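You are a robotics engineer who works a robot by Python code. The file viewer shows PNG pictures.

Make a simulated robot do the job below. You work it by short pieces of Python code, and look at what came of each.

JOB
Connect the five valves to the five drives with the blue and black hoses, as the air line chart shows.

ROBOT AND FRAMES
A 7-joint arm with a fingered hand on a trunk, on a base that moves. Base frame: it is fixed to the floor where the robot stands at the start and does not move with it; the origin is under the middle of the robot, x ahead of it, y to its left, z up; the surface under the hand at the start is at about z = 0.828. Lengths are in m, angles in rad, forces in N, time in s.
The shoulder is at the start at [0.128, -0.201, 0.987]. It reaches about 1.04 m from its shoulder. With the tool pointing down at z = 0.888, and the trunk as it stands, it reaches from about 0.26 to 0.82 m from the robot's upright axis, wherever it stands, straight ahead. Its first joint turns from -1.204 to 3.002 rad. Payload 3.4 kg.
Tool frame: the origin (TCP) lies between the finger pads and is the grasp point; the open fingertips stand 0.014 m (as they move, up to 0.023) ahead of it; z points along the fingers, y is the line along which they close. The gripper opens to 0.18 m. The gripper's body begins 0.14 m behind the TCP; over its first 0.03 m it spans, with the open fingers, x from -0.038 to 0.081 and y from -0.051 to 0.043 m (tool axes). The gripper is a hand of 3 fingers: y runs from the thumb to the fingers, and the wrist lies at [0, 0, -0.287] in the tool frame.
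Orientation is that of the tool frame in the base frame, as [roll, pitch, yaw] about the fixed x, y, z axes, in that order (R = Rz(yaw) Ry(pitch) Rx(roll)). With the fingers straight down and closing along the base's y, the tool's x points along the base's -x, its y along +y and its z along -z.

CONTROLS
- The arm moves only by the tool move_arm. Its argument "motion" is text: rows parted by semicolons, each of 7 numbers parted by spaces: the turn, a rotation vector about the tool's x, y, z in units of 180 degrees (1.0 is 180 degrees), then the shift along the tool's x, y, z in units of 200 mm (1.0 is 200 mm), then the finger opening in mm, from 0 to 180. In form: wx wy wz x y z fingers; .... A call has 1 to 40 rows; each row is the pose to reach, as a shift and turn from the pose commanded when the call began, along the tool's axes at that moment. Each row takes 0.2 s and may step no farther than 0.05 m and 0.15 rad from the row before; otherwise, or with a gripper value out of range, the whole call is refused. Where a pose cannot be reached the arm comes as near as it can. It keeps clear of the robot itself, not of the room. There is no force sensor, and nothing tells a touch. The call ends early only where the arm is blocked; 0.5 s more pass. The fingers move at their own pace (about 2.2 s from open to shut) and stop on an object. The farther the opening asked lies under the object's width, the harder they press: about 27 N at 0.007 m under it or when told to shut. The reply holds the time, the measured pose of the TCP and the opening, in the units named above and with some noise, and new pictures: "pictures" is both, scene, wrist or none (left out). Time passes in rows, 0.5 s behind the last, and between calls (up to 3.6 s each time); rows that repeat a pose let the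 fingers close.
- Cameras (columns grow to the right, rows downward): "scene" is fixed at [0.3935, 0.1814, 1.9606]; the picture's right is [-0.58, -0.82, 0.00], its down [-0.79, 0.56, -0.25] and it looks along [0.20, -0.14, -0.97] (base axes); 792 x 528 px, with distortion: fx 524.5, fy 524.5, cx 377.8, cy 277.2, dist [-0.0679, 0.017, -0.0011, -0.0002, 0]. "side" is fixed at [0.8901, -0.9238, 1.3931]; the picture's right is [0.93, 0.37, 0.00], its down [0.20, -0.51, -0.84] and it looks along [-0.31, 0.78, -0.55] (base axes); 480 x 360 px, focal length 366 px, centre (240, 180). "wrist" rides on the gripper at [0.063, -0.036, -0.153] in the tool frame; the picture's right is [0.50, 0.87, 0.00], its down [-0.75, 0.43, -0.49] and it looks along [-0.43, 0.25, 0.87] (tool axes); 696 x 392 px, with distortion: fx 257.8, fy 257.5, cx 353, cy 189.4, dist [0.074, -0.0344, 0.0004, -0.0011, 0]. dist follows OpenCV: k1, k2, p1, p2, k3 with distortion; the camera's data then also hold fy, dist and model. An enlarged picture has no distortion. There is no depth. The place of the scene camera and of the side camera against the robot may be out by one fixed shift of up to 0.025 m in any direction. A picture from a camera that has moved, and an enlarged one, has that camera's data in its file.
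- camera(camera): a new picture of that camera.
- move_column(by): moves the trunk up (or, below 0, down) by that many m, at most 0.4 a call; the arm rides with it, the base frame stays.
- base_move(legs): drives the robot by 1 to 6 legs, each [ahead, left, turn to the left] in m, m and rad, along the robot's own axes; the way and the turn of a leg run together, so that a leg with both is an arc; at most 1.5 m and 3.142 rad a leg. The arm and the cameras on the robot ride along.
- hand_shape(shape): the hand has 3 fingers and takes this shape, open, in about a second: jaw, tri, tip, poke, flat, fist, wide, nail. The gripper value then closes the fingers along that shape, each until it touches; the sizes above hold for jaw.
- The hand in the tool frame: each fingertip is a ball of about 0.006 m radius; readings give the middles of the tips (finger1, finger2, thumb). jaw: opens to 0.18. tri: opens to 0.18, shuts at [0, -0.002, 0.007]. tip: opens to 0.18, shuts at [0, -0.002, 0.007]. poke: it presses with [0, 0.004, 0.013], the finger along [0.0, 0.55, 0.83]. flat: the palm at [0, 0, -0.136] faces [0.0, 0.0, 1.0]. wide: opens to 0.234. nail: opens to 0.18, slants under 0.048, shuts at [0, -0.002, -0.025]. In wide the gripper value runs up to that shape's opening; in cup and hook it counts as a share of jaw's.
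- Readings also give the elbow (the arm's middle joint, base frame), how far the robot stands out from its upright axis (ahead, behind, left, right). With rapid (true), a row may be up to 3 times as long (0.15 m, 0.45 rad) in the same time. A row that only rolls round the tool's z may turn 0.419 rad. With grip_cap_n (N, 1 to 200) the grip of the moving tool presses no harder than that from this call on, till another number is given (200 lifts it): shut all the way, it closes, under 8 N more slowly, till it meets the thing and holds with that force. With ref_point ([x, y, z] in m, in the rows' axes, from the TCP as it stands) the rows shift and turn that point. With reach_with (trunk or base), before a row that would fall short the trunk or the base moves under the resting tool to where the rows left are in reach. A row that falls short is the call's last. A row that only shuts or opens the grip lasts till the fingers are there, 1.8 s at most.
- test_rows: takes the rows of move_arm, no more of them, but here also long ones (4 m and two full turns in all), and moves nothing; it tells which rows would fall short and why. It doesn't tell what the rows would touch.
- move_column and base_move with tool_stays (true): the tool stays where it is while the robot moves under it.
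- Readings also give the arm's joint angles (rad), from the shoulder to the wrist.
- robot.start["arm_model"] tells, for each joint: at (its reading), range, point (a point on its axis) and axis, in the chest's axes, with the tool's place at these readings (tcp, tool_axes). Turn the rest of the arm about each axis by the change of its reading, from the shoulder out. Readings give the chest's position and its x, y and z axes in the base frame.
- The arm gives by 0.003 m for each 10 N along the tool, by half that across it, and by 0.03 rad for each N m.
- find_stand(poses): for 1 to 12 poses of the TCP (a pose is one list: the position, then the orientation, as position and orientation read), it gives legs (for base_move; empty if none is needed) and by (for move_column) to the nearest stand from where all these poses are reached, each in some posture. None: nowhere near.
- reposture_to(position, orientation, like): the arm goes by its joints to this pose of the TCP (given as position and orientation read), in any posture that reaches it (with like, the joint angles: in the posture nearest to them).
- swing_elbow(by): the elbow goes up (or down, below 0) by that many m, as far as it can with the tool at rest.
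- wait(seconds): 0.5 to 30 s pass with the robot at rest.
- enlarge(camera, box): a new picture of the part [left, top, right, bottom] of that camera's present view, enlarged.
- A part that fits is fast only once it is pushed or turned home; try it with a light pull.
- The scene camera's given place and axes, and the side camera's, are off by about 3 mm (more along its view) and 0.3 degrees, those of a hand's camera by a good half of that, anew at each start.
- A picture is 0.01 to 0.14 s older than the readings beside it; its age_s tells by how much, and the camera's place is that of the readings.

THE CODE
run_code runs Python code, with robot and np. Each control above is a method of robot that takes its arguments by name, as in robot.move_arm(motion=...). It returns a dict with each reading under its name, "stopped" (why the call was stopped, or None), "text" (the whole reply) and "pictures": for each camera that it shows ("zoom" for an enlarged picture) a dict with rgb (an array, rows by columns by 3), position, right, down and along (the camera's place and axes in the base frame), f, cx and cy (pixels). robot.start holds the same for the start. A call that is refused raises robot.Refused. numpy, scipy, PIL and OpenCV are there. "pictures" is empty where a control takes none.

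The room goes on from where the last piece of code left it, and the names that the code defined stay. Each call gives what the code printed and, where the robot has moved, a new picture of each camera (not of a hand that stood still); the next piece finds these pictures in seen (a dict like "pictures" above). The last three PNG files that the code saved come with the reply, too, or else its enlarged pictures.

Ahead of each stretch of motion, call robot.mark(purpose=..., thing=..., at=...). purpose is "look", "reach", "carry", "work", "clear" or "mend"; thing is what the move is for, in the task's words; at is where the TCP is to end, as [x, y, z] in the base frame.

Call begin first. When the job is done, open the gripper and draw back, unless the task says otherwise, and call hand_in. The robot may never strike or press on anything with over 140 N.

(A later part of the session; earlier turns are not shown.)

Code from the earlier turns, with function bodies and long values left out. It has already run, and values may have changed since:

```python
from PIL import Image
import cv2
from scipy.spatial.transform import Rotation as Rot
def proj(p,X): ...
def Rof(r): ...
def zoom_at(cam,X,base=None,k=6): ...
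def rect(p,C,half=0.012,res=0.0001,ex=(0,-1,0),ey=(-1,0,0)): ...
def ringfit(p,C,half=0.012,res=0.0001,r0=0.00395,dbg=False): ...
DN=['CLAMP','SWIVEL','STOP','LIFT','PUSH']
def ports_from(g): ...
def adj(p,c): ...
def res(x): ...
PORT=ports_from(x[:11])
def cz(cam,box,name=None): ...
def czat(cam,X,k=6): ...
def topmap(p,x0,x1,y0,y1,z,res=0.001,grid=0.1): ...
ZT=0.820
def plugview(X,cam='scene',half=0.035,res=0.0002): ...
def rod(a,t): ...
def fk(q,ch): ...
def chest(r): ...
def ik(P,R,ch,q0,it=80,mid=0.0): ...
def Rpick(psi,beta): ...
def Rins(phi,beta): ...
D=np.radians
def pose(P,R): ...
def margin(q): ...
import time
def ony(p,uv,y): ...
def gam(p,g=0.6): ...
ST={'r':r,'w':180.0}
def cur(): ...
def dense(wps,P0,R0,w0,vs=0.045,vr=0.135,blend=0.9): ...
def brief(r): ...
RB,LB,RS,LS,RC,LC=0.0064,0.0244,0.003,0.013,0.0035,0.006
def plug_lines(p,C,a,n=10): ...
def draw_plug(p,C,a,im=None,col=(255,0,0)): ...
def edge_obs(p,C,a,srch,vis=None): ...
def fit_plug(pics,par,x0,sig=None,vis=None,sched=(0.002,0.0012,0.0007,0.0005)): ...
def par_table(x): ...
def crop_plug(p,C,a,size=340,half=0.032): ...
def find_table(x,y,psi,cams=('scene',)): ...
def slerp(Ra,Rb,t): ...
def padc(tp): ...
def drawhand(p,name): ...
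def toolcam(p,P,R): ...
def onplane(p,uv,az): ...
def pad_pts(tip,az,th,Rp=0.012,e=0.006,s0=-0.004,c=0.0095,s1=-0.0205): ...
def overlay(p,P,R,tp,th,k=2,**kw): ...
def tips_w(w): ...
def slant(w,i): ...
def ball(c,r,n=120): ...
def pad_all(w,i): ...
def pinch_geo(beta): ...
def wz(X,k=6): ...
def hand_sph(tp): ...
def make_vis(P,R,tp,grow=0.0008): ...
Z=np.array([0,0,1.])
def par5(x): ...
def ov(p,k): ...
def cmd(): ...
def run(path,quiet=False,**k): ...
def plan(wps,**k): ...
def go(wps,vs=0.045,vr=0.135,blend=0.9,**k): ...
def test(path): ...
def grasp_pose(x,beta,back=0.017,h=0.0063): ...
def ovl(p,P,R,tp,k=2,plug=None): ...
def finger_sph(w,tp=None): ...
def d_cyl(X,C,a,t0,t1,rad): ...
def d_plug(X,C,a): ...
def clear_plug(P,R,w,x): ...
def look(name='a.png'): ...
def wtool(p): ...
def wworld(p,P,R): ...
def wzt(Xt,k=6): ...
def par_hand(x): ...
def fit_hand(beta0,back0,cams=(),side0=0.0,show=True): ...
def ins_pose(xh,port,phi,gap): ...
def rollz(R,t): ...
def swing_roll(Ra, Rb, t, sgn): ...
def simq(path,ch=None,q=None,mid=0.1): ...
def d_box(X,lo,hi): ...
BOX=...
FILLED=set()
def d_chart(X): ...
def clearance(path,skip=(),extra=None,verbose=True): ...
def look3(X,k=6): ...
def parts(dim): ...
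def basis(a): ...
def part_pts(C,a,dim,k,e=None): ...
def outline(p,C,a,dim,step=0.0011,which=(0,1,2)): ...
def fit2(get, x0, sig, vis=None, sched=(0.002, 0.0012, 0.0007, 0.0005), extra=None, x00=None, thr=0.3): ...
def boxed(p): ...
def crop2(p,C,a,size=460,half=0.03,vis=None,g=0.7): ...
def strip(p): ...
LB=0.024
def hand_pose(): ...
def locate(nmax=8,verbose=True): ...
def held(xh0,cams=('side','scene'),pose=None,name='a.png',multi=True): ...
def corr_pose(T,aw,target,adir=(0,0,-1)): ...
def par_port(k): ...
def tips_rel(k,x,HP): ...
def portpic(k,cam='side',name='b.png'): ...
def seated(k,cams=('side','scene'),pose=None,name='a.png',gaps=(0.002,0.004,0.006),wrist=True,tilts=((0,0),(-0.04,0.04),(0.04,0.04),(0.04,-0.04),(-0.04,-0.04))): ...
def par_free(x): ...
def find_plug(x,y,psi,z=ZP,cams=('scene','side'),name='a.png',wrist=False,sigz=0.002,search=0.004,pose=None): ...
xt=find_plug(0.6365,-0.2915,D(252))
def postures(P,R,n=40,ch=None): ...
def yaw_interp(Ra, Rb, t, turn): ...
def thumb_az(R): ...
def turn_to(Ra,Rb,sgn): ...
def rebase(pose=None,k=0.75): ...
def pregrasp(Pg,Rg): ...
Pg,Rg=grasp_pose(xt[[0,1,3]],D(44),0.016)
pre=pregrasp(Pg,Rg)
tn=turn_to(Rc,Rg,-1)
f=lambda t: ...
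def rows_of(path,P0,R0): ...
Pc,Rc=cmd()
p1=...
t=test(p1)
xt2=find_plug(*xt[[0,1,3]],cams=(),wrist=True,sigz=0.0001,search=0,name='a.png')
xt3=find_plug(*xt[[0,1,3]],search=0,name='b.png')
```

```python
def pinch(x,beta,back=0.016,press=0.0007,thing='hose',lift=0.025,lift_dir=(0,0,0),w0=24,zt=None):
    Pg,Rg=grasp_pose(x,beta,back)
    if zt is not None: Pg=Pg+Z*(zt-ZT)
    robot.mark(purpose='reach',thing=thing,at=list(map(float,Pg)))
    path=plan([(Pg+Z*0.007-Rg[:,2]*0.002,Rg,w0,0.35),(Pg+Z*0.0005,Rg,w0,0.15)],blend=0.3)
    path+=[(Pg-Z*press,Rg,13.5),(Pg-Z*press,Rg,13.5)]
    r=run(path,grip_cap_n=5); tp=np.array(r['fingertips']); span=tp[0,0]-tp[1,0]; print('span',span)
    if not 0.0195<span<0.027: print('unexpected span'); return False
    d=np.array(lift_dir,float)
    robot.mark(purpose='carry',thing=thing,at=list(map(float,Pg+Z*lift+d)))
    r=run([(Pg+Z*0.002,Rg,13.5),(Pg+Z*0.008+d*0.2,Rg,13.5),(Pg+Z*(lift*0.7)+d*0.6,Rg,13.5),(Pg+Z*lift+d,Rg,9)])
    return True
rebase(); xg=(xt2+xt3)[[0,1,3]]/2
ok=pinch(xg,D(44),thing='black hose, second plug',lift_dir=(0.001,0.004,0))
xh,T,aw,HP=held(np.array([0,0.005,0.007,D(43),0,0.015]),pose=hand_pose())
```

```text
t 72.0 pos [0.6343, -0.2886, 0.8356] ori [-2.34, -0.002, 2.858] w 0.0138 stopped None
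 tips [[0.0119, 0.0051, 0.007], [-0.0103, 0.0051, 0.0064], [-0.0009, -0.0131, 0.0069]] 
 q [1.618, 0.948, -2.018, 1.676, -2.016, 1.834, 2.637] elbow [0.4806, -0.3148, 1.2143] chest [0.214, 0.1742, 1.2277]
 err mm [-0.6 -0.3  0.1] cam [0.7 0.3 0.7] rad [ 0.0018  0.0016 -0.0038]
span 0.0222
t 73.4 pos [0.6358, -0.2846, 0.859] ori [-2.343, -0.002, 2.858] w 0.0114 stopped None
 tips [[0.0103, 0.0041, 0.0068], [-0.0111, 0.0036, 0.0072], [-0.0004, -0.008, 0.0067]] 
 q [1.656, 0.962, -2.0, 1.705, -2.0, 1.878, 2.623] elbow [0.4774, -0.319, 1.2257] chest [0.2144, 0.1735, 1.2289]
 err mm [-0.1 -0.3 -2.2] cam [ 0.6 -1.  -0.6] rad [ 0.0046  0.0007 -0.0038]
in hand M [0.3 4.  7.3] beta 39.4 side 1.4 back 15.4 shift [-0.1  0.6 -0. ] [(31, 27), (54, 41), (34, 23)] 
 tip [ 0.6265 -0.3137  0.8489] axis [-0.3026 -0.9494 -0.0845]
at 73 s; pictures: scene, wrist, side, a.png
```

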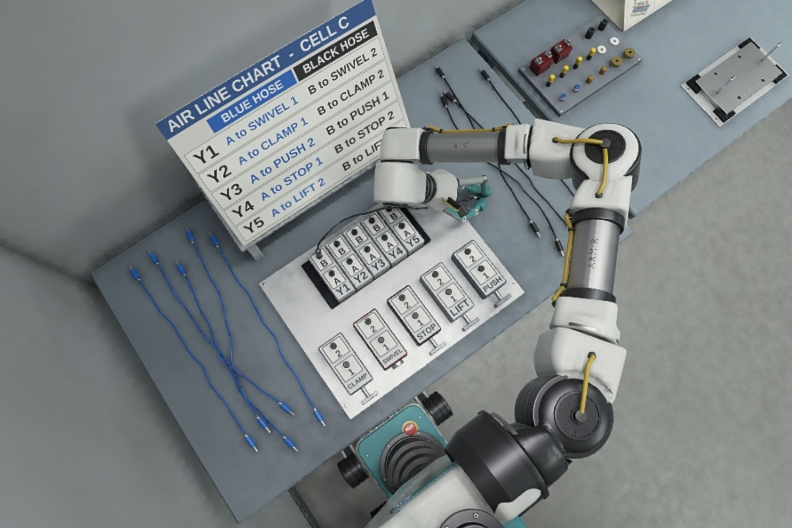

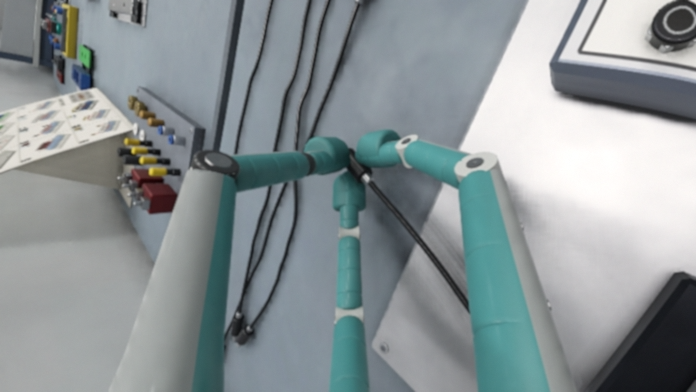

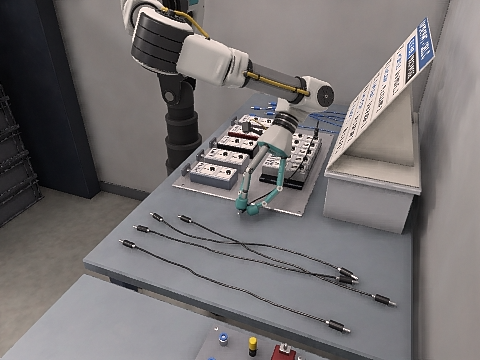

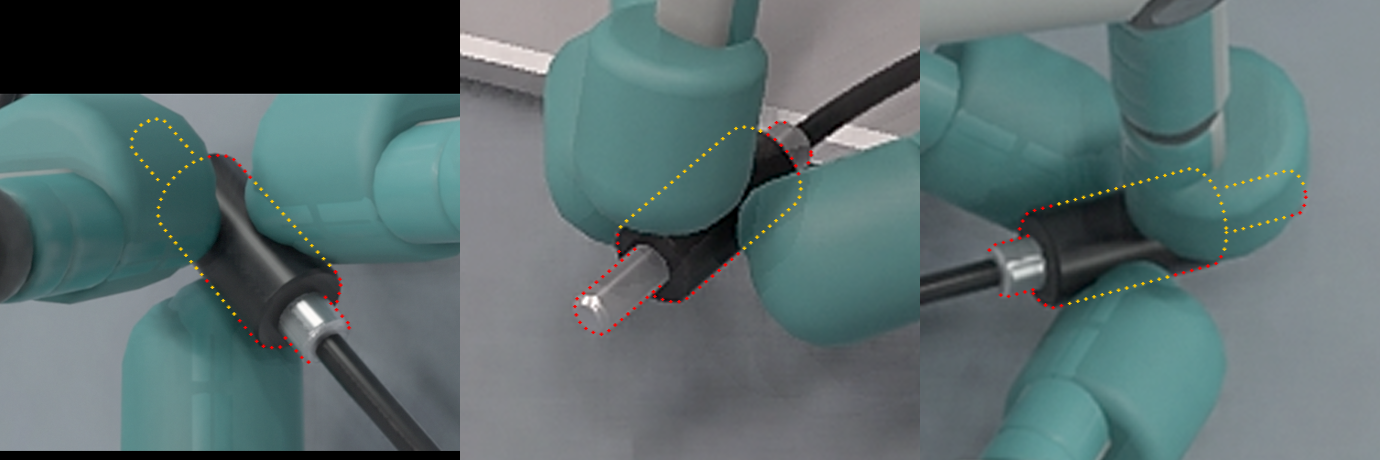

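```python
from scipy.optimize import minimize
NH=36; LH=0.42; dl=LH/NH; LG=0.075
def height_pen(X):
    # penalty and gradient for table, board and blocks (as boxes)
    E=0;G=np.zeros_like(X)
    for k,(lo,hi) in BOX.items():
        if k in('table2','wall','wallL'): continue
        lo=np.array(lo,float);hi=np.array(hi,float)
        if k=='table': lo=lo-[1,1,1];hi=hi+[1,1,0]
        else: lo=lo-[0,0,0.2]
        c=np.clip(X,lo,hi); v=X-c; d=np.linalg.norm(v,axis=1); ins=d<1e-9
        m=(d<0.004)
        if not m.any(): continue
        n=v/np.maximum(d,1e-9)[:,None]
        if ins.any():
            q=np.c_[lo-X,X-hi]; j=q.argmax(1); nn=np.vstack([-np.eye(3),np.eye(3)])[j]; n[ins]=nn[ins]; d=np.where(ins,q.max(1),d)
        pen=np.maximum(0.004-d,0); E+=0.5*(pen**2).sum(); G-=pen[:,None]*n
    return E,G
def transport(T,u):
    for i in range(len(T)-1):
        c=np.cross(T[i],T[i+1]); d=T[i]@T[i+1]; u=u*d+np.cross(c,u)+c*(c@u)/(1+d)
    return u
class Hose:
    def __init__(s,X): s.X=np.array(X); s.tw=0.0; s.u1=None
    def relax(s,A,B,it=150,fric=0.6):
        # A,B: (collar point, outward hose direction, reference normal) or None for a free tail
        X0=s.X.copy(); free=np.ones(NH+1,bool); X=s.X.copy()
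        X[0]=A[0]; X[1]=A[0]+A[1]*dl; free[:2]=False
        if B is not None: X[-1]=B[0]; X[-2]=B[0]+B[1]*dl; free[-2:]=False
        EI=LG**3; ks=400/dl*1.0; kc=30.0
        touch=np.linalg.norm(height_pen(X0)[1],axis=1)>0; wt=np.ones(NH+1)*dl
        if B is None: wt[-1]+=0.25
        def twist(X):
            e=np.diff(X,axis=0); T=e/np.linalg.norm(e,axis=1,keepdims=True); u=transport(T,A[2]); a=np.arctan2(np.cross(u,B[2])@T[-1],u@B[2])
            return a+2*np.pi*np.round((s.tw-a)/(2*np.pi))
        def fg(z):
            X[free]=z.reshape(-1,3)*0.01; e=np.diff(X,axis=0); l=np.linalg.norm(e,axis=1); T=e/l[:,None]
            E=0.5*ks*((l-dl)**2).sum(); ge=ks*(l-dl)[:,None]*T
            c=(T[:-1]*T[1:]).sum(1); E+=EI/dl*(2*(1-c)/(1+c)).sum(); dc=-EI/dl*4/(1+c)**2
            ge[:-1]+=dc[:,None]*(T[1:]-c[:,None]*T[:-1])/l[:-1,None]; ge[1:]+=dc[:,None]*(T[:-1]-c[:,None]*T[1:])/l[1:,None]
            if B is not None:
                tw=twist(X); E+=0.5*EI*tw*tw/LH; kb=2*np.cross(T[:-1],T[1:])/(1+c)[:,None]; m=EI*tw/LH
                ge[:-1]+=m*kb/(2*l[:-1,None]); ge[1:]+=m*kb/(2*l[1:,None])
            G=np.zeros_like(X); G[1:]+=ge; G[:-1]-=ge; E+=(wt*X[:,2]).sum(); G[:,2]+=wt
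            Ep,Gp=height_pen(X); E+=kc*Ep; G+=kc*Gp
            d=(X-X0)[:,:2]; dn=np.sqrt((d*d).sum(1)+1e-6); fw=fric*wt*touch; E+=(fw*dn).sum(); G[:,:2]+=(fw/dn)[:,None]*d
            return E*1e3,G[free].ravel()*10
        o=minimize(fg,X[free].ravel()*100,jac=True,method='L-BFGS-B',options=dict(maxiter=it,maxcor=25)); X[free]=o.x.reshape(-1,3)*0.01; s.X=X
        if B is not None: s.tw=twist(X)
        return s
def end_of(P,R,xh):
    C,a=par_hand(xh); return (P+R@(C-a*(LB+LC)),-(R@a),R@np.cross(a,np.cross([1,0,0],a))/np.linalg.norm(np.cross([1,0,0],a)))
def port_end(k,u=(1.,0,0)): return (PORT[k]+Z*0.034,Z,np.array(u))
def init_hose(A,B,rise=0.05):
    t=np.linspace(0,1,400)[:,None]; c=[A[0],A[0]+A[1]*0.11,B[0]+B[1]*0.12,B[0]]; Y=(1-t)**3*c[0]+3*t*(1-t)**2*c[1]+3*t*t*(1-t)*c[2]+t**3*c[3]
    s=np.r_[0,np.cumsum(np.linalg.norm(np.diff(Y,axis=0),axis=1))]; return Hose(np.stack([np.interp(np.linspace(0,s[-1],NH+1),s,Y[:,k]) for k in range(3)],1))
def zero_twist(h,A,B):
    e=np.diff(h.X,axis=0); T=e/np.linalg.norm(e,axis=1,keepdims=True); u=transport(-T[::-1],B[2]); h.tw=0; return (A[0],A[1],u)
def settle0(A,B):
    h=init_hose(A,B)
    for _ in range(4): A=zero_twist(h,A,B); h.relax(A,B,600,fric=0)
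    return h,zero_twist(h,A,B)
def draw_hose(p,Xs,im=None,col=(255,0,0)):
    im=p['rgb'].copy() if im is None else im
    for X in Xs: cv2.polylines(im,[(proj(p,X)*16).astype(np.int32)],False,col,1,cv2.LINE_AA,4)
    return im
t=time.time(); B=end_of(*HP,xh); ims=[]; pS=cz('side',[200,90,360,230]); pC=cz('scene',[290,170,500,300]); i1=pS['rgb'].copy(); i2=pC['rgb'].copy()
for LG,LH,col in ((0.06,0.42,(255,0,0)),(0.08,0.42,(0,255,0)),(0.08,0.435,(255,255,0))):
    dl=LH/NH; h,A=settle0(port_end('Y1B'),B); draw_hose(pS,[h.X],i1,col); draw_hose(pC,[h.X],i2,col); print(h.X[:,2].max())
print(time.time()-t); Image.fromarray(i1).resize((960,720)).save('a.png'); Image.fromarray(i2).save('b.png')
```

```text
0.9474872790621989
0.9530156500106953
0.9611329976214542
10.51961088180542
at 73 s; pictures: a.png, b.png
```

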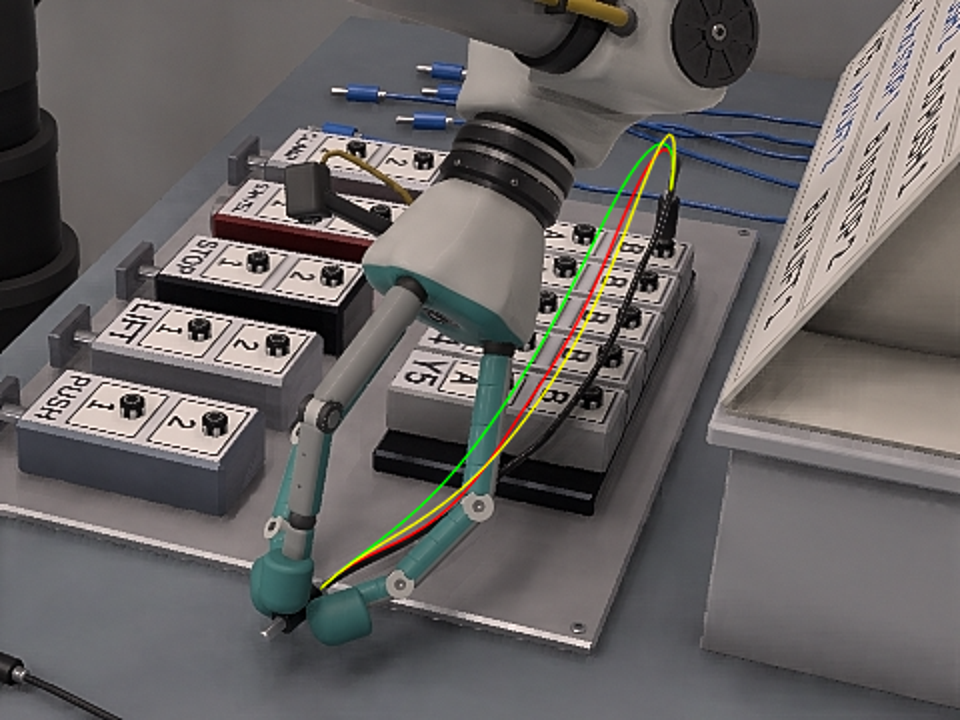

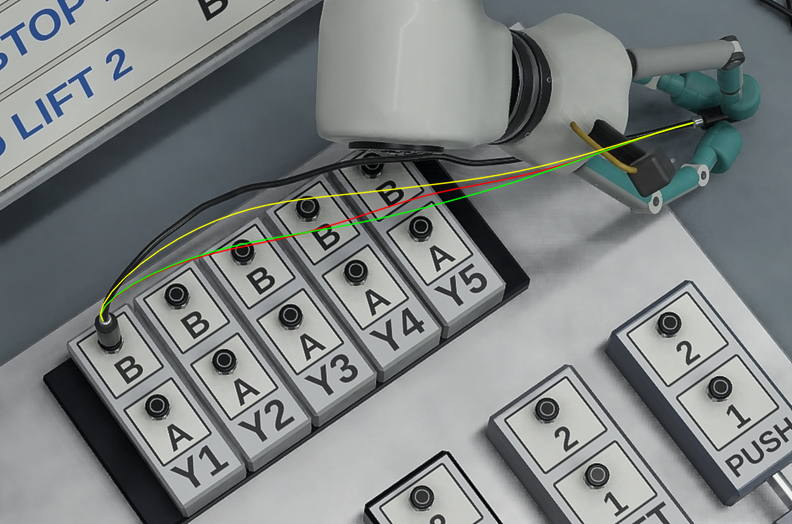

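```python
LG=0.07; LH=0.435; dl=LH/NH
def crs(a,b): return np.stack([a[...,1]*b[...,2]-a[...,2]*b[...,1],a[...,2]*b[...,0]-a[...,0]*b[...,2],a[...,0]*b[...,1]-a[...,1]*b[...,0]],-1)
def tarea(a,b,c): return 2*np.arctan2((a*crs(b,c)).sum(1),1+(a*b).sum(1)+(b*c).sum(1)+(c*a).sum(1))
for dn in DN: y=PORT[dn+'1'][1]; BOX[dn]=((0.445,y-0.031,0.82),(0.563,y+0.031,0.862))
BOX['valves']=((0.612,-0.118,0.82),(0.737,0.113,0.870))
_k=[k for k in BOX if k not in('table2','wall','wallL')]; BLO=np.array([BOX[k][0] for k in _k],float)-[0,0,0.2]; BHI=np.array([BOX[k][1] for k in _k],float); BLO[0,:2]-=1; BHI[0,:2]+=1
def height_pen(X,posts=None):
    ce=(BLO+BHI)/2; hf=(BHI-BLO)/2; v=X[:,None,:]-ce; q=np.abs(v)-hf; qp=np.maximum(q,0); do=np.linalg.norm(qp,axis=2); qm=q.max(2); d=do+np.minimum(qm,0)
    n=np.where((do>1e-9)[...,None],qp/np.maximum(do,1e-9)[...,None],q==qm[...,None])*np.sign(v); pen=np.maximum(0.004-d,0)
    E=0.5*(pen**2).sum(); G=-(pen[...,None]*n).sum(1)
    if posts is not None and len(posts):
        v=X[:,None,:]-posts; v[...,2]=np.maximum(v[...,2],0); d=np.linalg.norm(v,axis=2); pen=np.maximum(0.011-d,0); E+=0.5*(pen**2).sum(); G-=((pen/np.maximum(d,1e-9))[...,None]*v).sum(1)
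    return E,G
class Hose:
    def __init__(s,X): s.X=np.array(X); s.tw=0.0; s.posts=None
    def copy(s): h=Hose(s.X); h.tw=s.tw; h.posts=s.posts; return h
    def relax(s,A,B,it=120,fric=0.5):
        X0=s.X.copy(); e0=np.diff(X0,axis=0); T0=e0/np.linalg.norm(e0,axis=1,keepdims=True); T0[0]=A[1]; fr=np.ones(NH,bool); fr[0]=False
        if B is not None:
            T0[-1]=-B[1]; fr[-1]=False; u=transport(T0,A[2]); a=np.arctan2(np.cross(u,B[2])@T0[-1],u@B[2]); tw0=a+2*np.pi*np.round((s.tw-a)/(2*np.pi))
        EI=LG**3; kc=6.0; ke=40.0; touch=np.linalg.norm(height_pen(X0)[1],axis=1)>0; wt=np.ones(NH+1)*dl
        if B is None: wt[-1]+=0.25
        e=T0.copy(); st={}
        def fg(z):
            e[fr]=z.reshape(-1,3); l=np.sqrt((e*e).sum(1)); T=e/l[:,None]; X=A[0]+np.vstack([np.zeros(3),np.cumsum(T,0)*dl])
            c=(T[:-1]*T[1:]).sum(1); E=EI/dl*(2*(1-c)/(1+c)).sum(); dc=-EI/dl*4/(1+c)**2; gT=np.zeros_like(T); gT[:-1]+=dc[:,None]*T[1:]; gT[1:]+=dc[:,None]*T[:-1]
            G=np.zeros_like(X); E+=(wt*X[:,2]).sum(); G[:,2]+=wt
            if B is not None:
                tw=tw0+(tarea(T0[:-1],T0[1:],T[1:])+tarea(T0[:-1],T[1:],T[:-1])).sum(); st['tw']=tw
                E+=0.5*EI*tw*tw/LH; kb=crs(T[:-1],T[1:])/(1+c)[:,None]*(EI*tw/LH); gT[:-1]+=kb; gT[1:]+=kb
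                d=X[-1]-B[0]; E+=0.5*ke*d@d; G[-1]+=ke*d
            Ep,Gp=height_pen(X,s.posts); E+=kc*Ep; G+=kc*Gp
            d=(X-X0)[:,:2]; dn=np.sqrt((d*d).sum(1)+4e-6); fw=fric*wt*touch; E+=(fw*dn).sum(); G[:,:2]+=(fw/dn)[:,None]*d
            gT+=np.cumsum(G[::-1],0)[::-1][1:]*dl; g=(gT-(gT*T).sum(1,keepdims=True)*T)/l[:,None]; st['X']=X
            return E*100,g[fr].ravel()*100
        o=minimize(fg,T0[fr].ravel(),jac=True,method='L-BFGS-B',options=dict(maxiter=it,maxcor=30,ftol=1e-12)); fg(o.x); s.X=st['X']; s.tw=st.get('tw',0.0)
        return s
def posts(excl=()): return np.array([PORT[k]+Z*(0.03 if k in FILLED else -0.004) for k in PORT if k not in excl])
def sim_carry(h,A,path,xh,sub=1):
    h=h.copy(); Xs=[]
    for P,R,w in path: h.relax(A,end_of(P,R,xh)); Xs.append(h.X.copy())
    h.relax(A,end_of(P,R,xh),400); Xs.append(h.X.copy()); return h,Xs
def plot_hoses(Xs_list,size=1.25):
    out=[]
    for Xs in Xs_list:
        im=np.full((int(420*size),int(640*size),3),255,np.uint8); tf=lambda X:np.c_[(0.32-X[:,1])*1000*size,(0.82-X[:,0])*1000*size]
        for k,(lo,hi) in BOX.items():
            u=tf(np.array([lo,hi])).astype(int); cv2.rectangle(im,tuple(map(int,u[0])),tuple(map(int,u[1])),(170,170,170),1)
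        for k,pp in PORT.items(): cv2.circle(im,tuple(map(int,tf(pp[None])[0])),6,(0,0,0),-1 if k in FILLED else 1)
        for i,X in enumerate(Xs):
            if i%3==0 or i==len(Xs)-1: cv2.polylines(im,[tf(X).astype(np.int32)],False,(255,0,0) if i==len(Xs)-1 else (120,160+int(80*i/len(Xs)),220),2 if i==len(Xs)-1 else 1,cv2.LINE_AA)
        cv2.putText(im,'zmax %.3f zmid %.3f'%(Xs[-1][:,2].max(),Xs[-1][NH//2,2]),(5,20),0,0.6,(0,0,0),1); out.append(im)
    if len(out)%2: out.append(out[-1]*0+255)
    return np.vstack([np.hstack(out[i:i+2]) for i in range(0,len(out),2)])
t=time.time(); h0,A0=settle0(port_end('Y1B'),end_of(*HP,xh)); h0.posts=posts(('Y1B','SWIVEL2'))
Pc,Rc=cmd(); res=[]; cand={}
for nm,phi,via in (('a',250,[([0.58,-0.17,1.0],0.0),([0.52,0.02,1.05],0.2),([0.535,0.085,0.99],0.8)]),('b',250,[([0.55,-0.17,0.98],0.05),([0.47,0.05,1.0],0.1),([0.51,0.13,0.98],0.7)]),('c',280,[([0.60,-0.17,0.98],0.1),([0.56,0.0,1.0],0.6),([0.545,0.07,0.97],0.95)]),('d',230,[([0.58,-0.15,1.05],0.0),([0.54,0.05,1.12],0.1),([0.54,0.1,1.02],0.7)])):
    Pi,Ri=ins_pose(xh,PORT['SWIVEL2'],D(phi),0.01); wps=[(Pc+[-0.005,0.025,0.045],Rc,9)]+[(p_,slerp(Rc,Ri,t_),9) for p_,t_ in via]+[(Pi+Z*0.02,Ri,9,0.7),(Pi,Ri,9,0.4)]
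    cand[nm]=plan(wps,vs=0.035); h,Xs=sim_carry(h0,A0,cand[nm],xh); res.append(Xs); print(nm,len(Xs),'tw',h.tw,time.time()-t)
Image.fromarray(plot_hoses(res,1.0)).save('a.png')
```

```text
a 26 tw -0.6123126438993075 0.6219034194946289
b 28 tw -0.6122667369913307 1.1988415718078613
c 21 tw -0.8227135600223532 1.7153029441833496
d 29 tw -0.5376656680768136 2.427952527999878
at 73 s; pictures: a.png
```

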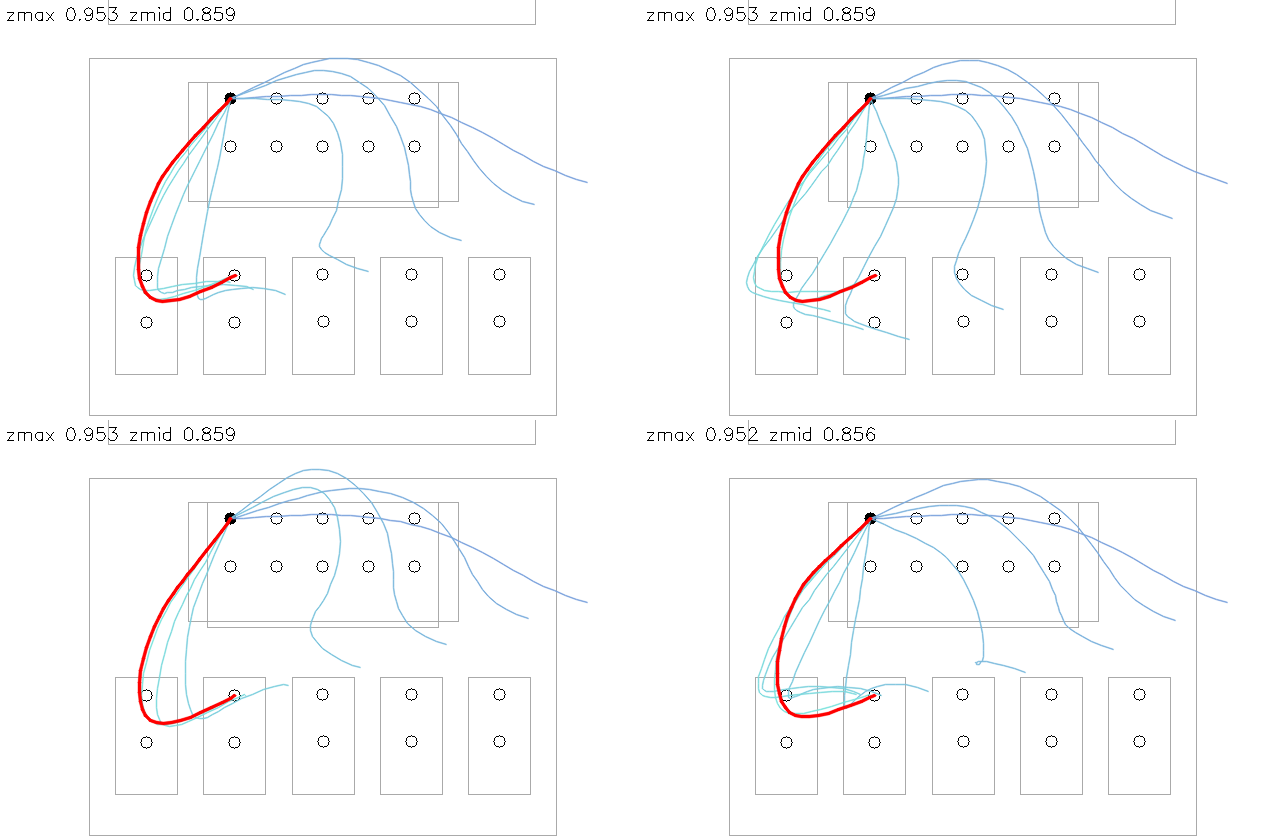

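```python
Pc,Rc=cmd(); PHI=D(250); xi=xh.copy(); xi[3]+=D(2)
Pi,Ri=ins_pose(xi,PORT['SWIVEL2'],PHI,0.009)
wps=[(Pc+[-0.005,0.025,0.045],Rc,9),([0.585,-0.17,0.99],slerp(Rc,Ri,0.1),9),([0.54,0.02,1.03],slerp(Rc,Ri,0.45),9),([0.545,0.085,0.98],slerp(Rc,Ri,0.92),9),(Pi+Z*0.02,Ri,9,0.7),(Pi,Ri,9,0.4)]
path=plan(wps,vs=0.035); clearance(path); t=test(path); h,Xs=sim_carry(h0,A0,path,xh); print(h.X[NH//2])
assert 'every row' in t
robot.mark(purpose='carry',thing='black hose to SWIVEL 2',at=list(map(float,Pi)))
r=run(path)
xh,T,aw,HP=held(xi); print(T-PORT['SWIVEL2'])
```

```text
clear mm: [('SWIVEL2', np.float64(22.5), 21), ('SWIVEL', np.float64(30.6), 21), ('board', np.float64(37.9), 0), ('table', np.float64(39.0), 0), ('SWIVEL1', np.float64(41.3), 21)]
22 rows: every row is in reach

[0.5842 0.1792 0.8596]
t 79.0 pos [0.5425, 0.0778, 0.9102] ori [2.416, 0.03, 2.772] w 0.0101 stopped None
 tips [[0.01, 0.003, 0.0067], [-0.0109, 0.0022, 0.0072], [-0.0004, -0.008, 0.0067]] 
 q [2.142, 1.401, -2.494, 2.416, -1.641, 0.531, 2.822] elbow [0.3217, -0.3973, 1.24] chest [0.215, 0.1717, 1.2211]
 err mm [ 0.2  0.1 -0.4] cam [1.4 0.3 0.4] rad [ 0.001  -0.0061  0.0013]
rings [('STOP1', [-2.2, -0.2]), ('SWIVEL1', [-2.1, -1.0]), ('CLAMP1', [-1.9, -1.7]), ('CLAMP2', [-2.2, -1.7]), ('Y2A', [-3.1, -0.9]), ('Y5A', [-3.4, -0.0]), ('Y1A', [-3.2, -1.2])] 
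 corr [1.7 0.2 0.9] [0.0003 0.0009 0.0018] res 0.3
in hand M [0.3 3.4 7.4] beta 37.0 side 1.7 back 15.1 shift [0.1 0.2 0.5] [(30, 24), (43, 36), (34, 24)] 
 tip [0.5483 0.0877 0.8804] axis [ 0.0283  0.0745 -0.9968]
[0.0034 0.0025 0.01  ]
at 79 s; pictures: scene, wrist, side, a.png
```

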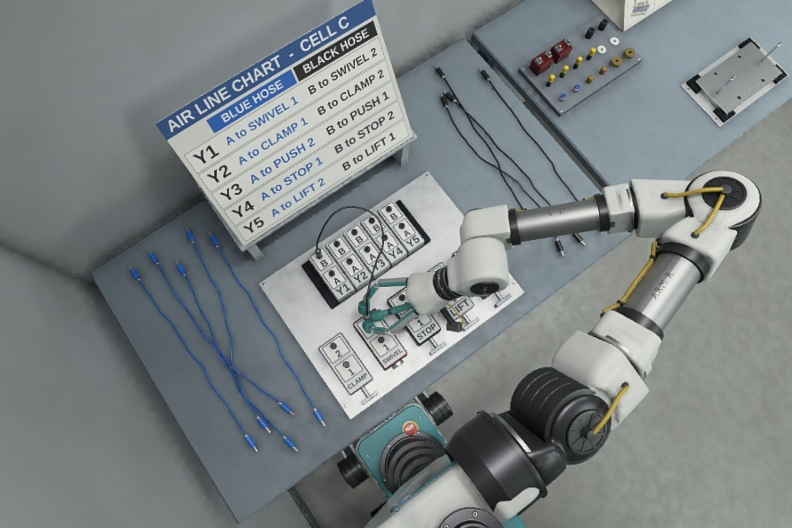

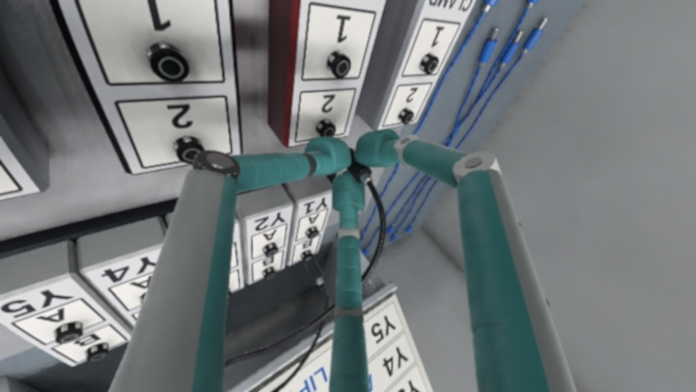

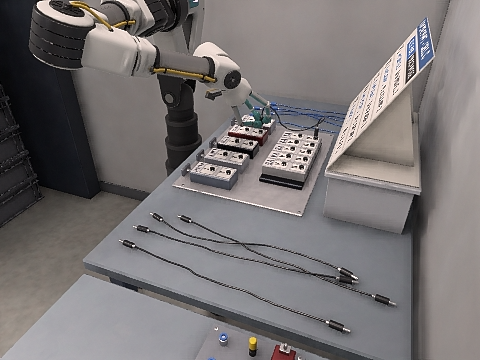

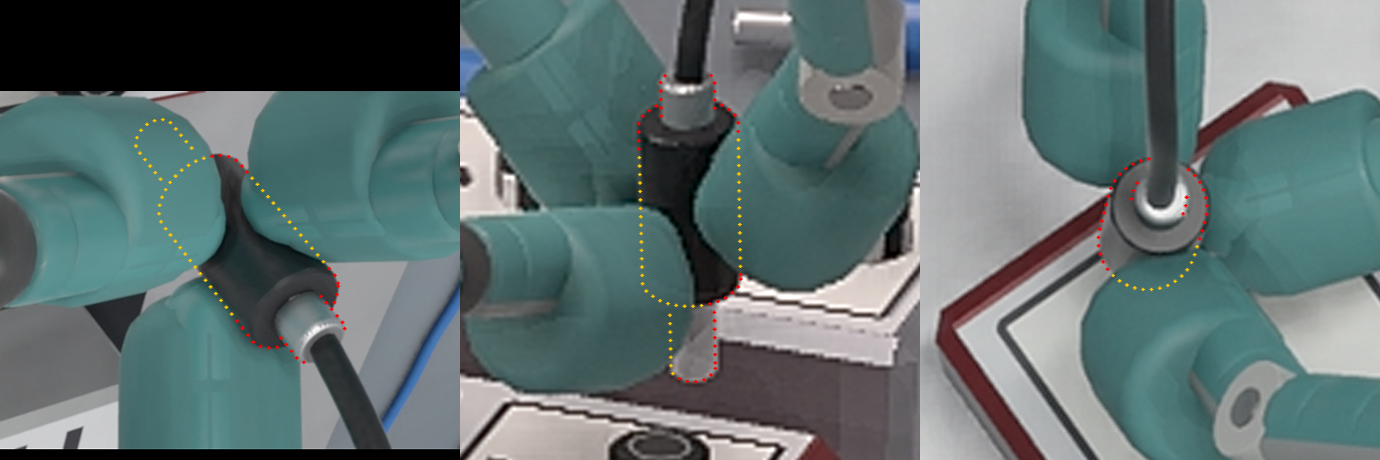

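```python
pS=cz('side',[235,85,345,190]); pC=cz('scene',[295,185,440,340])
Image.fromarray(gam(pS,0.7)).resize((960,720),Image.BICUBIC).save('a.png'); Image.fromarray(gam(pC,0.7)).save('b.png')
```

```text
at 79 s; pictures: a.png, b.png
```

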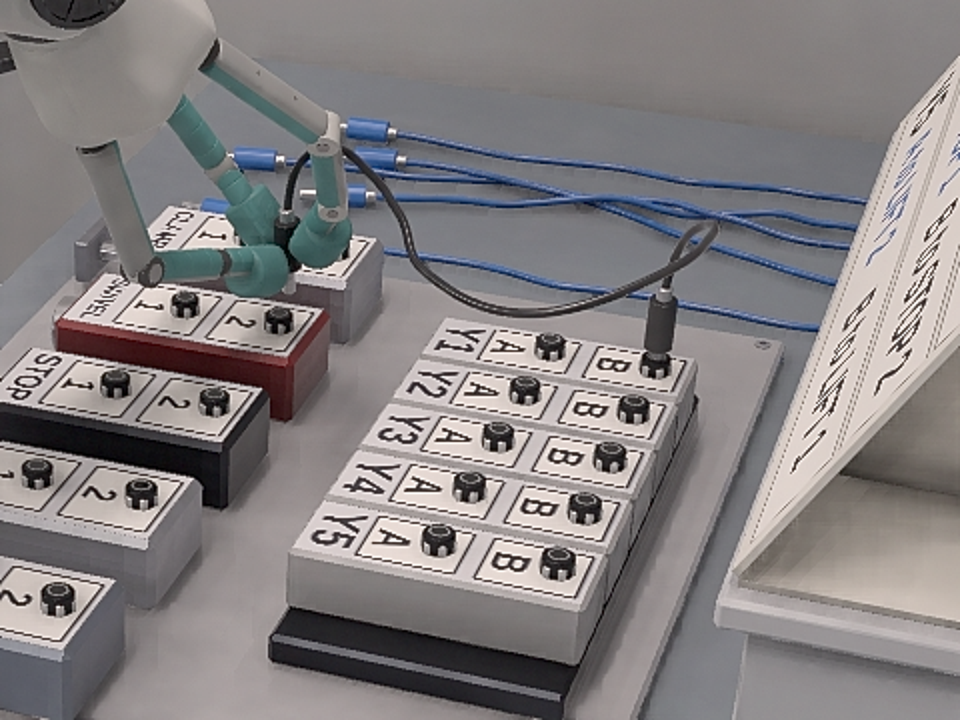

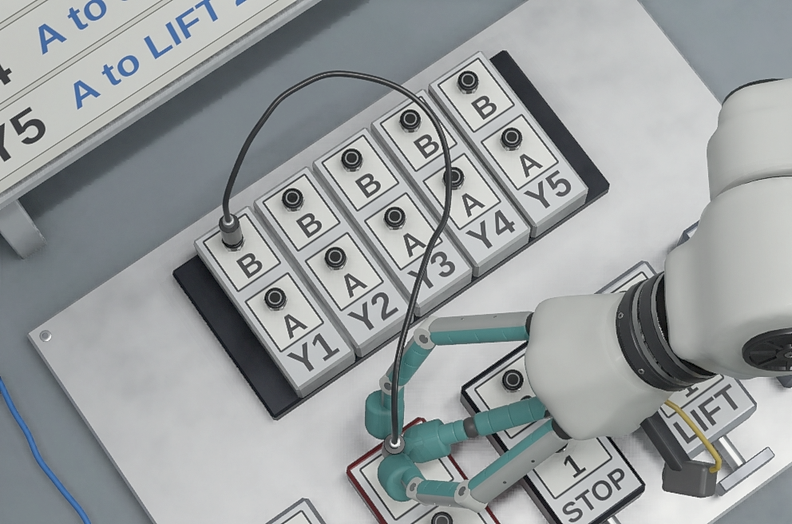

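```python
def centre(k,T,aw,gap=0.0015,thing=''):
    Pn,Rn=corr_pose(T,aw,PORT[k]+Z*gap); Pc,Rc=cmd(); ang=Rot.from_matrix(Rc.T@Rn).magnitude()
    robot.mark(purpose='work',thing=thing,at=list(map(float,Pn-Z*(gap+0.009))))
    n=max(2,int(np.ceil(ang/0.08))); path=[]
    for i in range(1,n+1):
        t=i/n; Rt=slerp(Rc,Rn,t); tipt=Rc.T@(T-Pc); Tt=T+(PORT[k]+Z*gap-T)*np.array([t,t,t*0.75]); path.append((Tt-Rt@tipt,Rt,ST['w']))
    return run(path+[(Pn,Rn,ST['w'])])
r=centre('SWIVEL2',T,aw,thing='black hose into SWIVEL 2')
xh,T,aw,HP=held(xh,multi=False); print(T-PORT['SWIVEL2'])
```

```text
t 80.0 pos [0.5407, 0.078, 0.9029] ori [2.496, 0.024, 2.776] w 0.0101 stopped None
 tips [[0.01, 0.003, 0.0067], [-0.0109, 0.0022, 0.0072], [-0.0004, -0.008, 0.0067]] 
 q [2.14, 1.311, -2.464, 2.423, -1.707, 0.579, 2.972] elbow [0.3481, -0.3865, 1.261] chest [0.2152, 0.1719, 1.2211]
 err mm [ 0.9  0.5 -0. ] cam [ 3.6 -0.1 -1.3] rad [0.0031 0.0001 0.0033]
rings [('STOP1', [-0.8, -1.0]), ('SWIVEL1', [-0.9, -1.7]), ('CLAMP1', [-1.0, -2.7]), ('Y2A', [-2.4, -1.3]), ('Y5A', [-1.7, -0.3]), ('Y1A', [-2.7, -1.9]), ('Y2B', [-2.8, -1.3])] 
 corr [0.4 0.8 1.1] [ 0.0019 -0.0001 -0.0003] res 0.2
in hand M [0.4 3.1 7.3] beta 36.7 side 1.6 back 14.8 shift [-0.3  0.3  0.4] [(30, 27), (45, 36), (29, 17)] 
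 tip [0.5445 0.0858 0.8717] axis [-0.0022  0.0086 -1.    ]
[-0.0004  0.0007  0.0013]
at 80 s; pictures: scene, wrist, side, a.png
```

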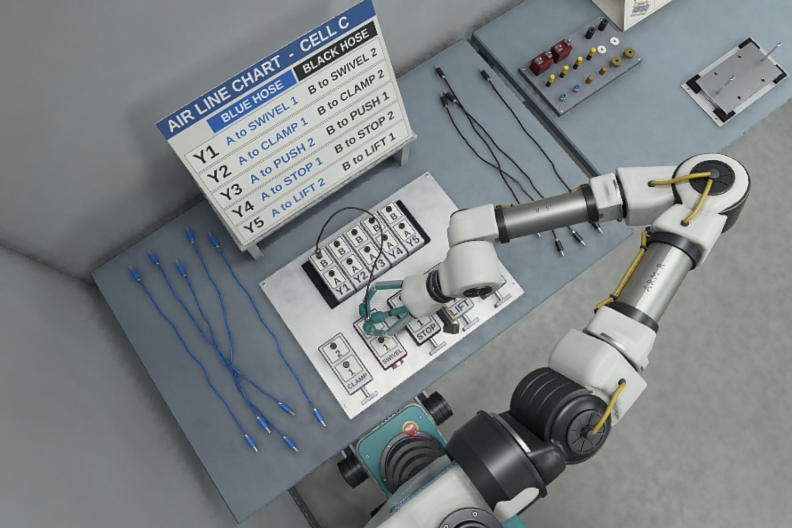

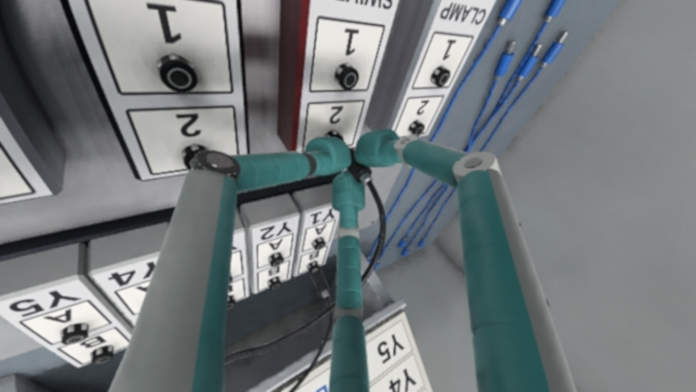

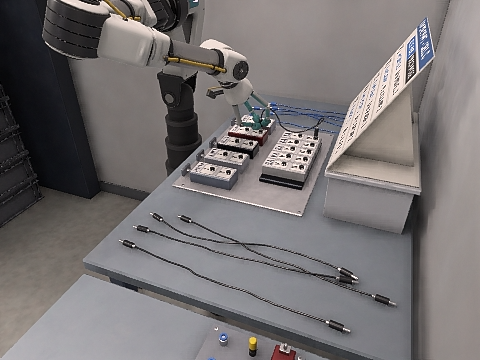

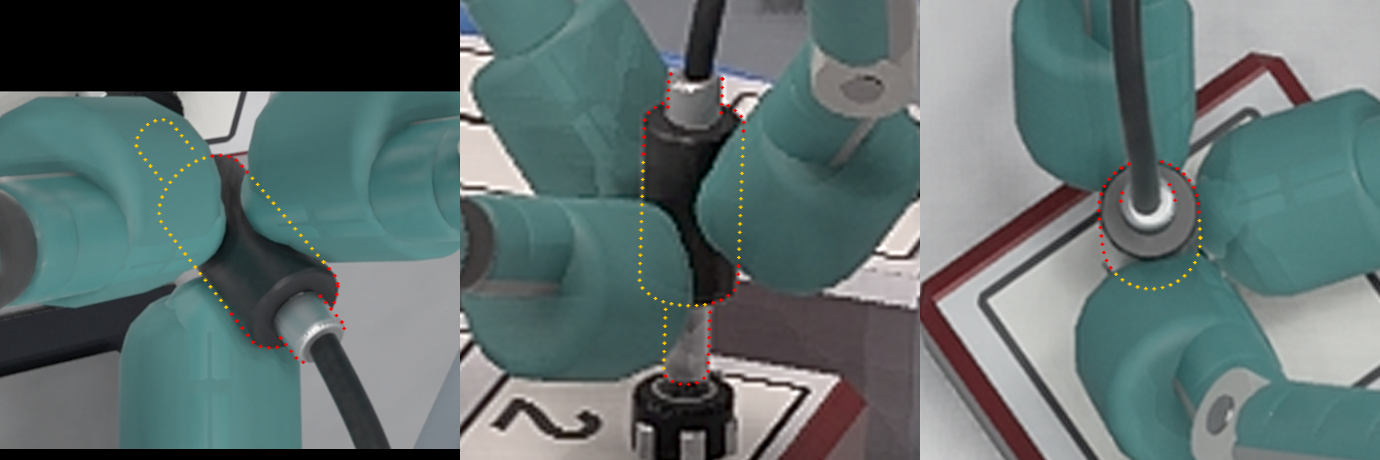

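```python
def push(k,T,over=0.0025,ff=0.0012,cap=None):
    Pc,Rc=cmd(); e=PORT[k]-T; h=-e[2]; e[2]=0; n=-Rc[:,1].copy(); n[2]=0; n/=np.linalg.norm(n); w=ST['w']; tot=0.009+over
    path=[(Pc+e-Z*(h*0.7),Rc,w)]+[(Pc+e-Z*(h+tot*s)+n*ff*min(1,max(0,(s-0.2)/0.4)),Rc,w) for s in (0.22,0.5,0.78,1.0)]
    return run(path) if cap is None else run(path,grip_cap_n=cap)
r=push('SWIVEL2',T)
HP=locate(); print('off',(HP[0]-cmd()[0])*1000)
x,_=seated('SWIVEL2',pose=HP); tips_rel('SWIVEL2',x,HP); portpic('SWIVEL2');
```

```text
t 81.3 pos [0.5389, 0.075, 0.8914] ori [2.49, 0.024, 2.774] w 0.0103 stopped None
 tips [[0.0097, 0.0046, 0.0072], [-0.0109, 0.0051, 0.0063], [0.0006, -0.0068, 0.0049]] 
 q [2.108, 1.314, -2.471, 2.414, -1.735, 0.557, 2.969] elbow [0.3503, -0.3863, 1.2527] chest [0.2145, 0.1717, 1.2212]
 err mm [-0.9 -0.7  1.2] cam [-0.3  0.2  1.2] rad [ 0.0087 -0.0021  0.0014]
rings [('STOP1', [-2.8, -1.0]), ('SWIVEL1', [-2.7, -2.2]), ('CLAMP1', [-2.5, -3.3]), ('Y2A', [-5.5, -2.1]), ('Y5A', [-5.8, 0.0]), ('Y1A', [-5.4, -2.8]), ('Y2B', [-6.5, -2.2])] 
 corr [1.9 1.  1.6] [-0.0001 -0.0008  0.0016] res 0.1
off [1.3337 1.3079 3.3364]
SWIVEL2 gap mm 4.2 tilt [-0.032 -0.047] off [0.1 0.3] [(32, 15), (27, 12), (27, 21)]
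tips rel port [[-9.9, 2.8, 19.9], [9.2, -4.7, 21.4], [-5.1, -10.3, 15.1]] dist to plug [4.4 4.  6.2]
at 81 s; pictures: scene, wrist, side, a.png, b.png
```

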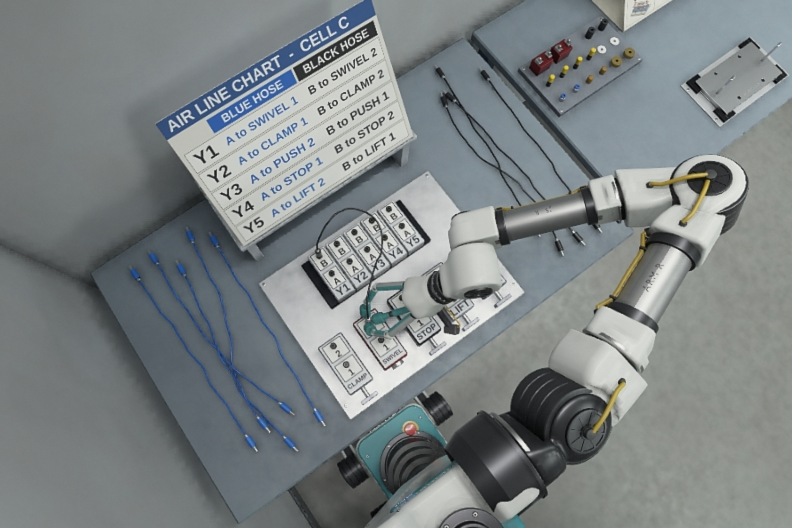

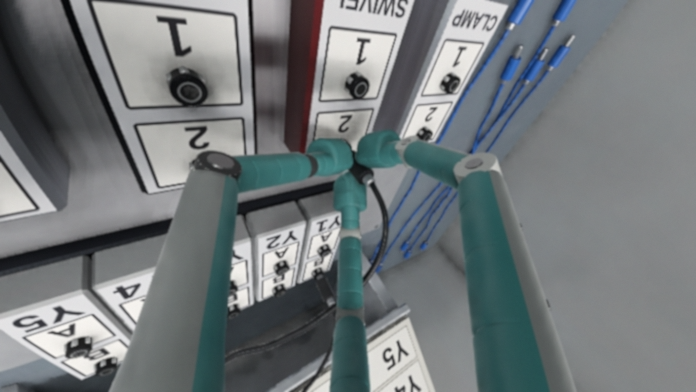

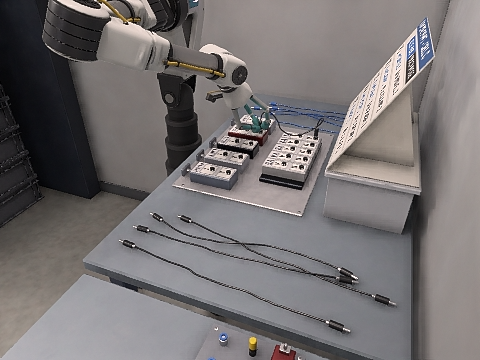

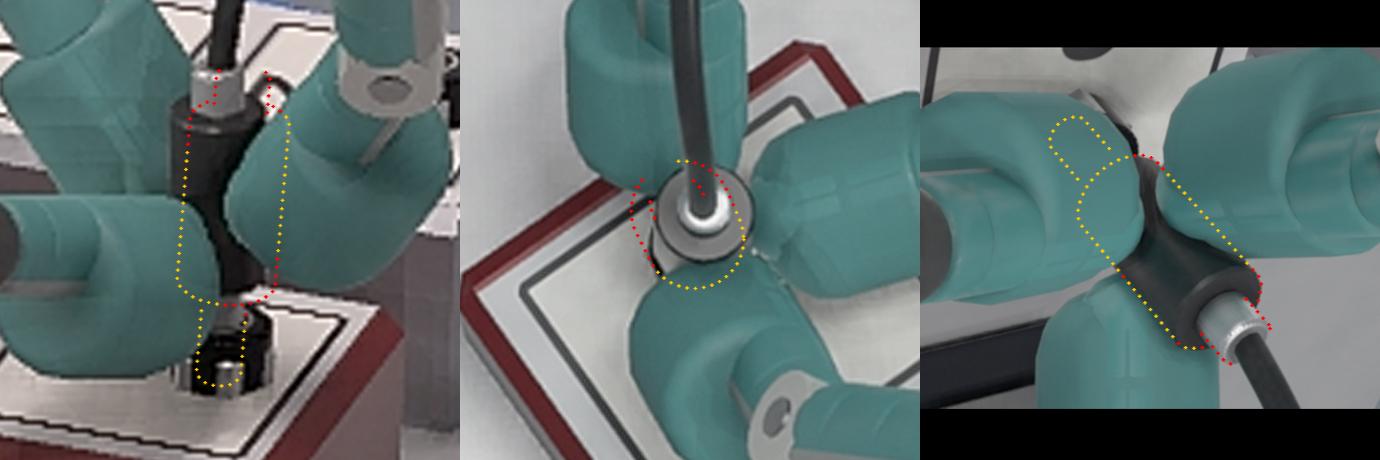

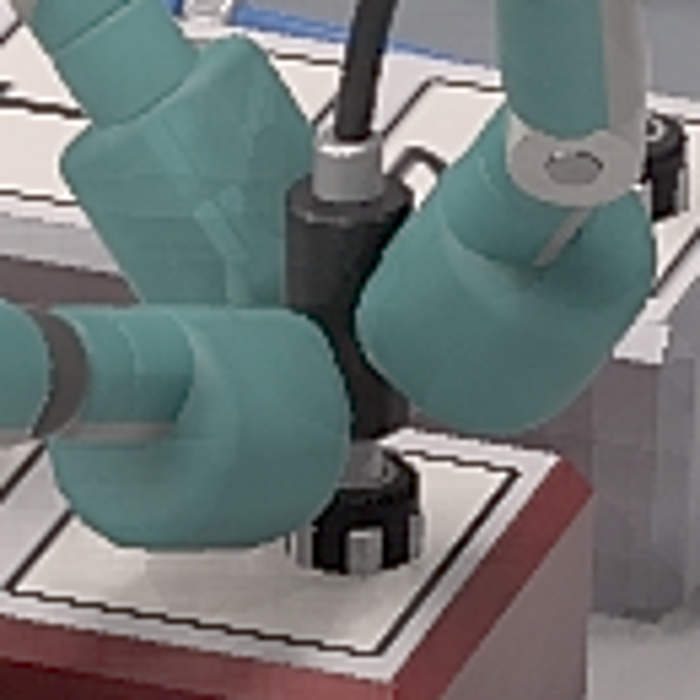

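```python
xh,T,aw,HP=held(xh,pose=HP,multi=True); print(T-PORT['SWIVEL2'])
```

```text
in hand M [0.1 5.2 7.1] beta 36.7 side 0.2 back 14.9 shift [0.5 0.  0. ] [(30, 23), (50, 31), (35, 28)] 
 tip [0.5446 0.085  0.8631] axis [ 0.0242  0.0019 -0.9997]
[-0.0003 -0.0001 -0.0073]
at 81 s; pictures: a.png
```

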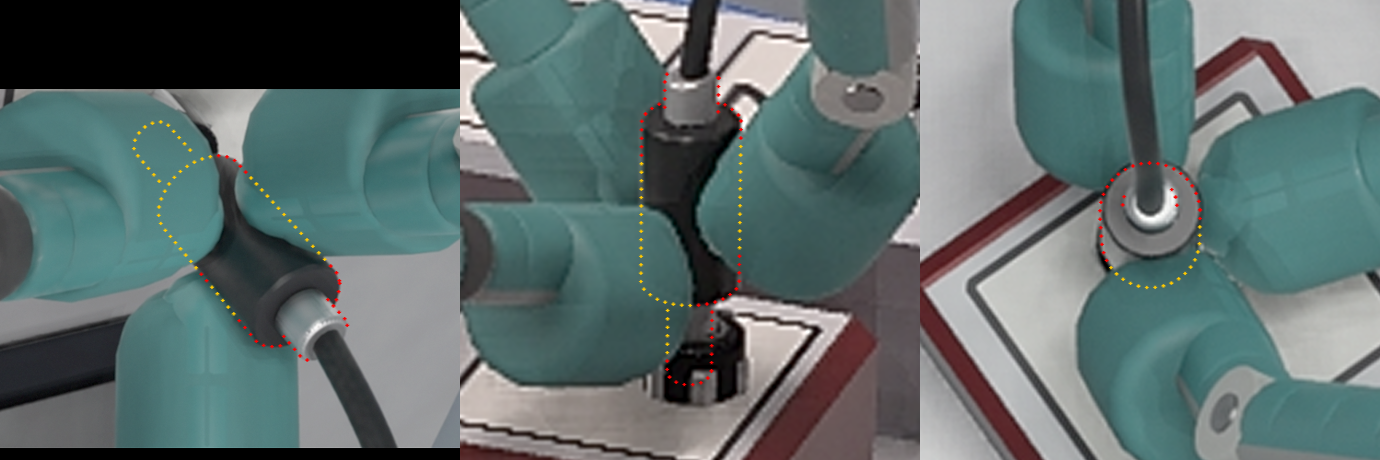

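```python
Pc,Rc=cmd()
r=run([(Pc-Z*0.002,Rc,9),(Pc-Z*0.0035,Rc,9)],grip_cap_n=6.5)
xh,T,aw,HP=held(xh,multi=True); print(T-PORT['SWIVEL2'],'off',(HP[0]-cmd()[0])*1000); portpic('SWIVEL2');
```

```text
t 82.2 pos [0.5394, 0.0761, 0.8901] ori [2.49, 0.022, 2.774] w 0.0099 stopped None
 tips [[0.0097, 0.0046, 0.0072], [-0.0109, 0.0051, 0.0063], [-0.0001, -0.0065, 0.0057]] 
 q [2.1, 1.311, -2.471, 2.409, -1.74, 0.55, 2.969] elbow [0.3503, -0.3883, 1.2551] chest [0.2137, 0.1734, 1.2205]
 err mm [-0.4  0.4  3.4] cam [ 1.  -1.4  2.7] rad [ 0.0095 -0.0002  0.0014]
rings [('STOP1', [-1.5, -0.8]), ('SWIVEL1', [-1.3, -0.8]), ('CLAMP1', [-1.1, -0.7]), ('Y2A', [-2.2, -1.3]), ('Y5A', [-2.8, -0.7]), ('Y1A', [-2.2, -1.6]), ('Y2B', [-2.7, -1.5])] 
 corr [1.2 0.9 0.2] [-0.0008 -0.0018  0.0021] res 0.2
in hand M [0.  5.5 7. ] beta 36.9 side -0.5 back 12.5 shift [0.4 0.1 0.5] [(32, 22), (48, 31), (34, 23)] 
 tip [0.5451 0.0848 0.8625] axis [ 0.0333 -0.0039 -0.9994]
[ 0.0002 -0.0004 -0.0079] off [1.4881 0.949  3.693 ]
at 82 s; pictures: scene, wrist, side, a.png, b.png
```

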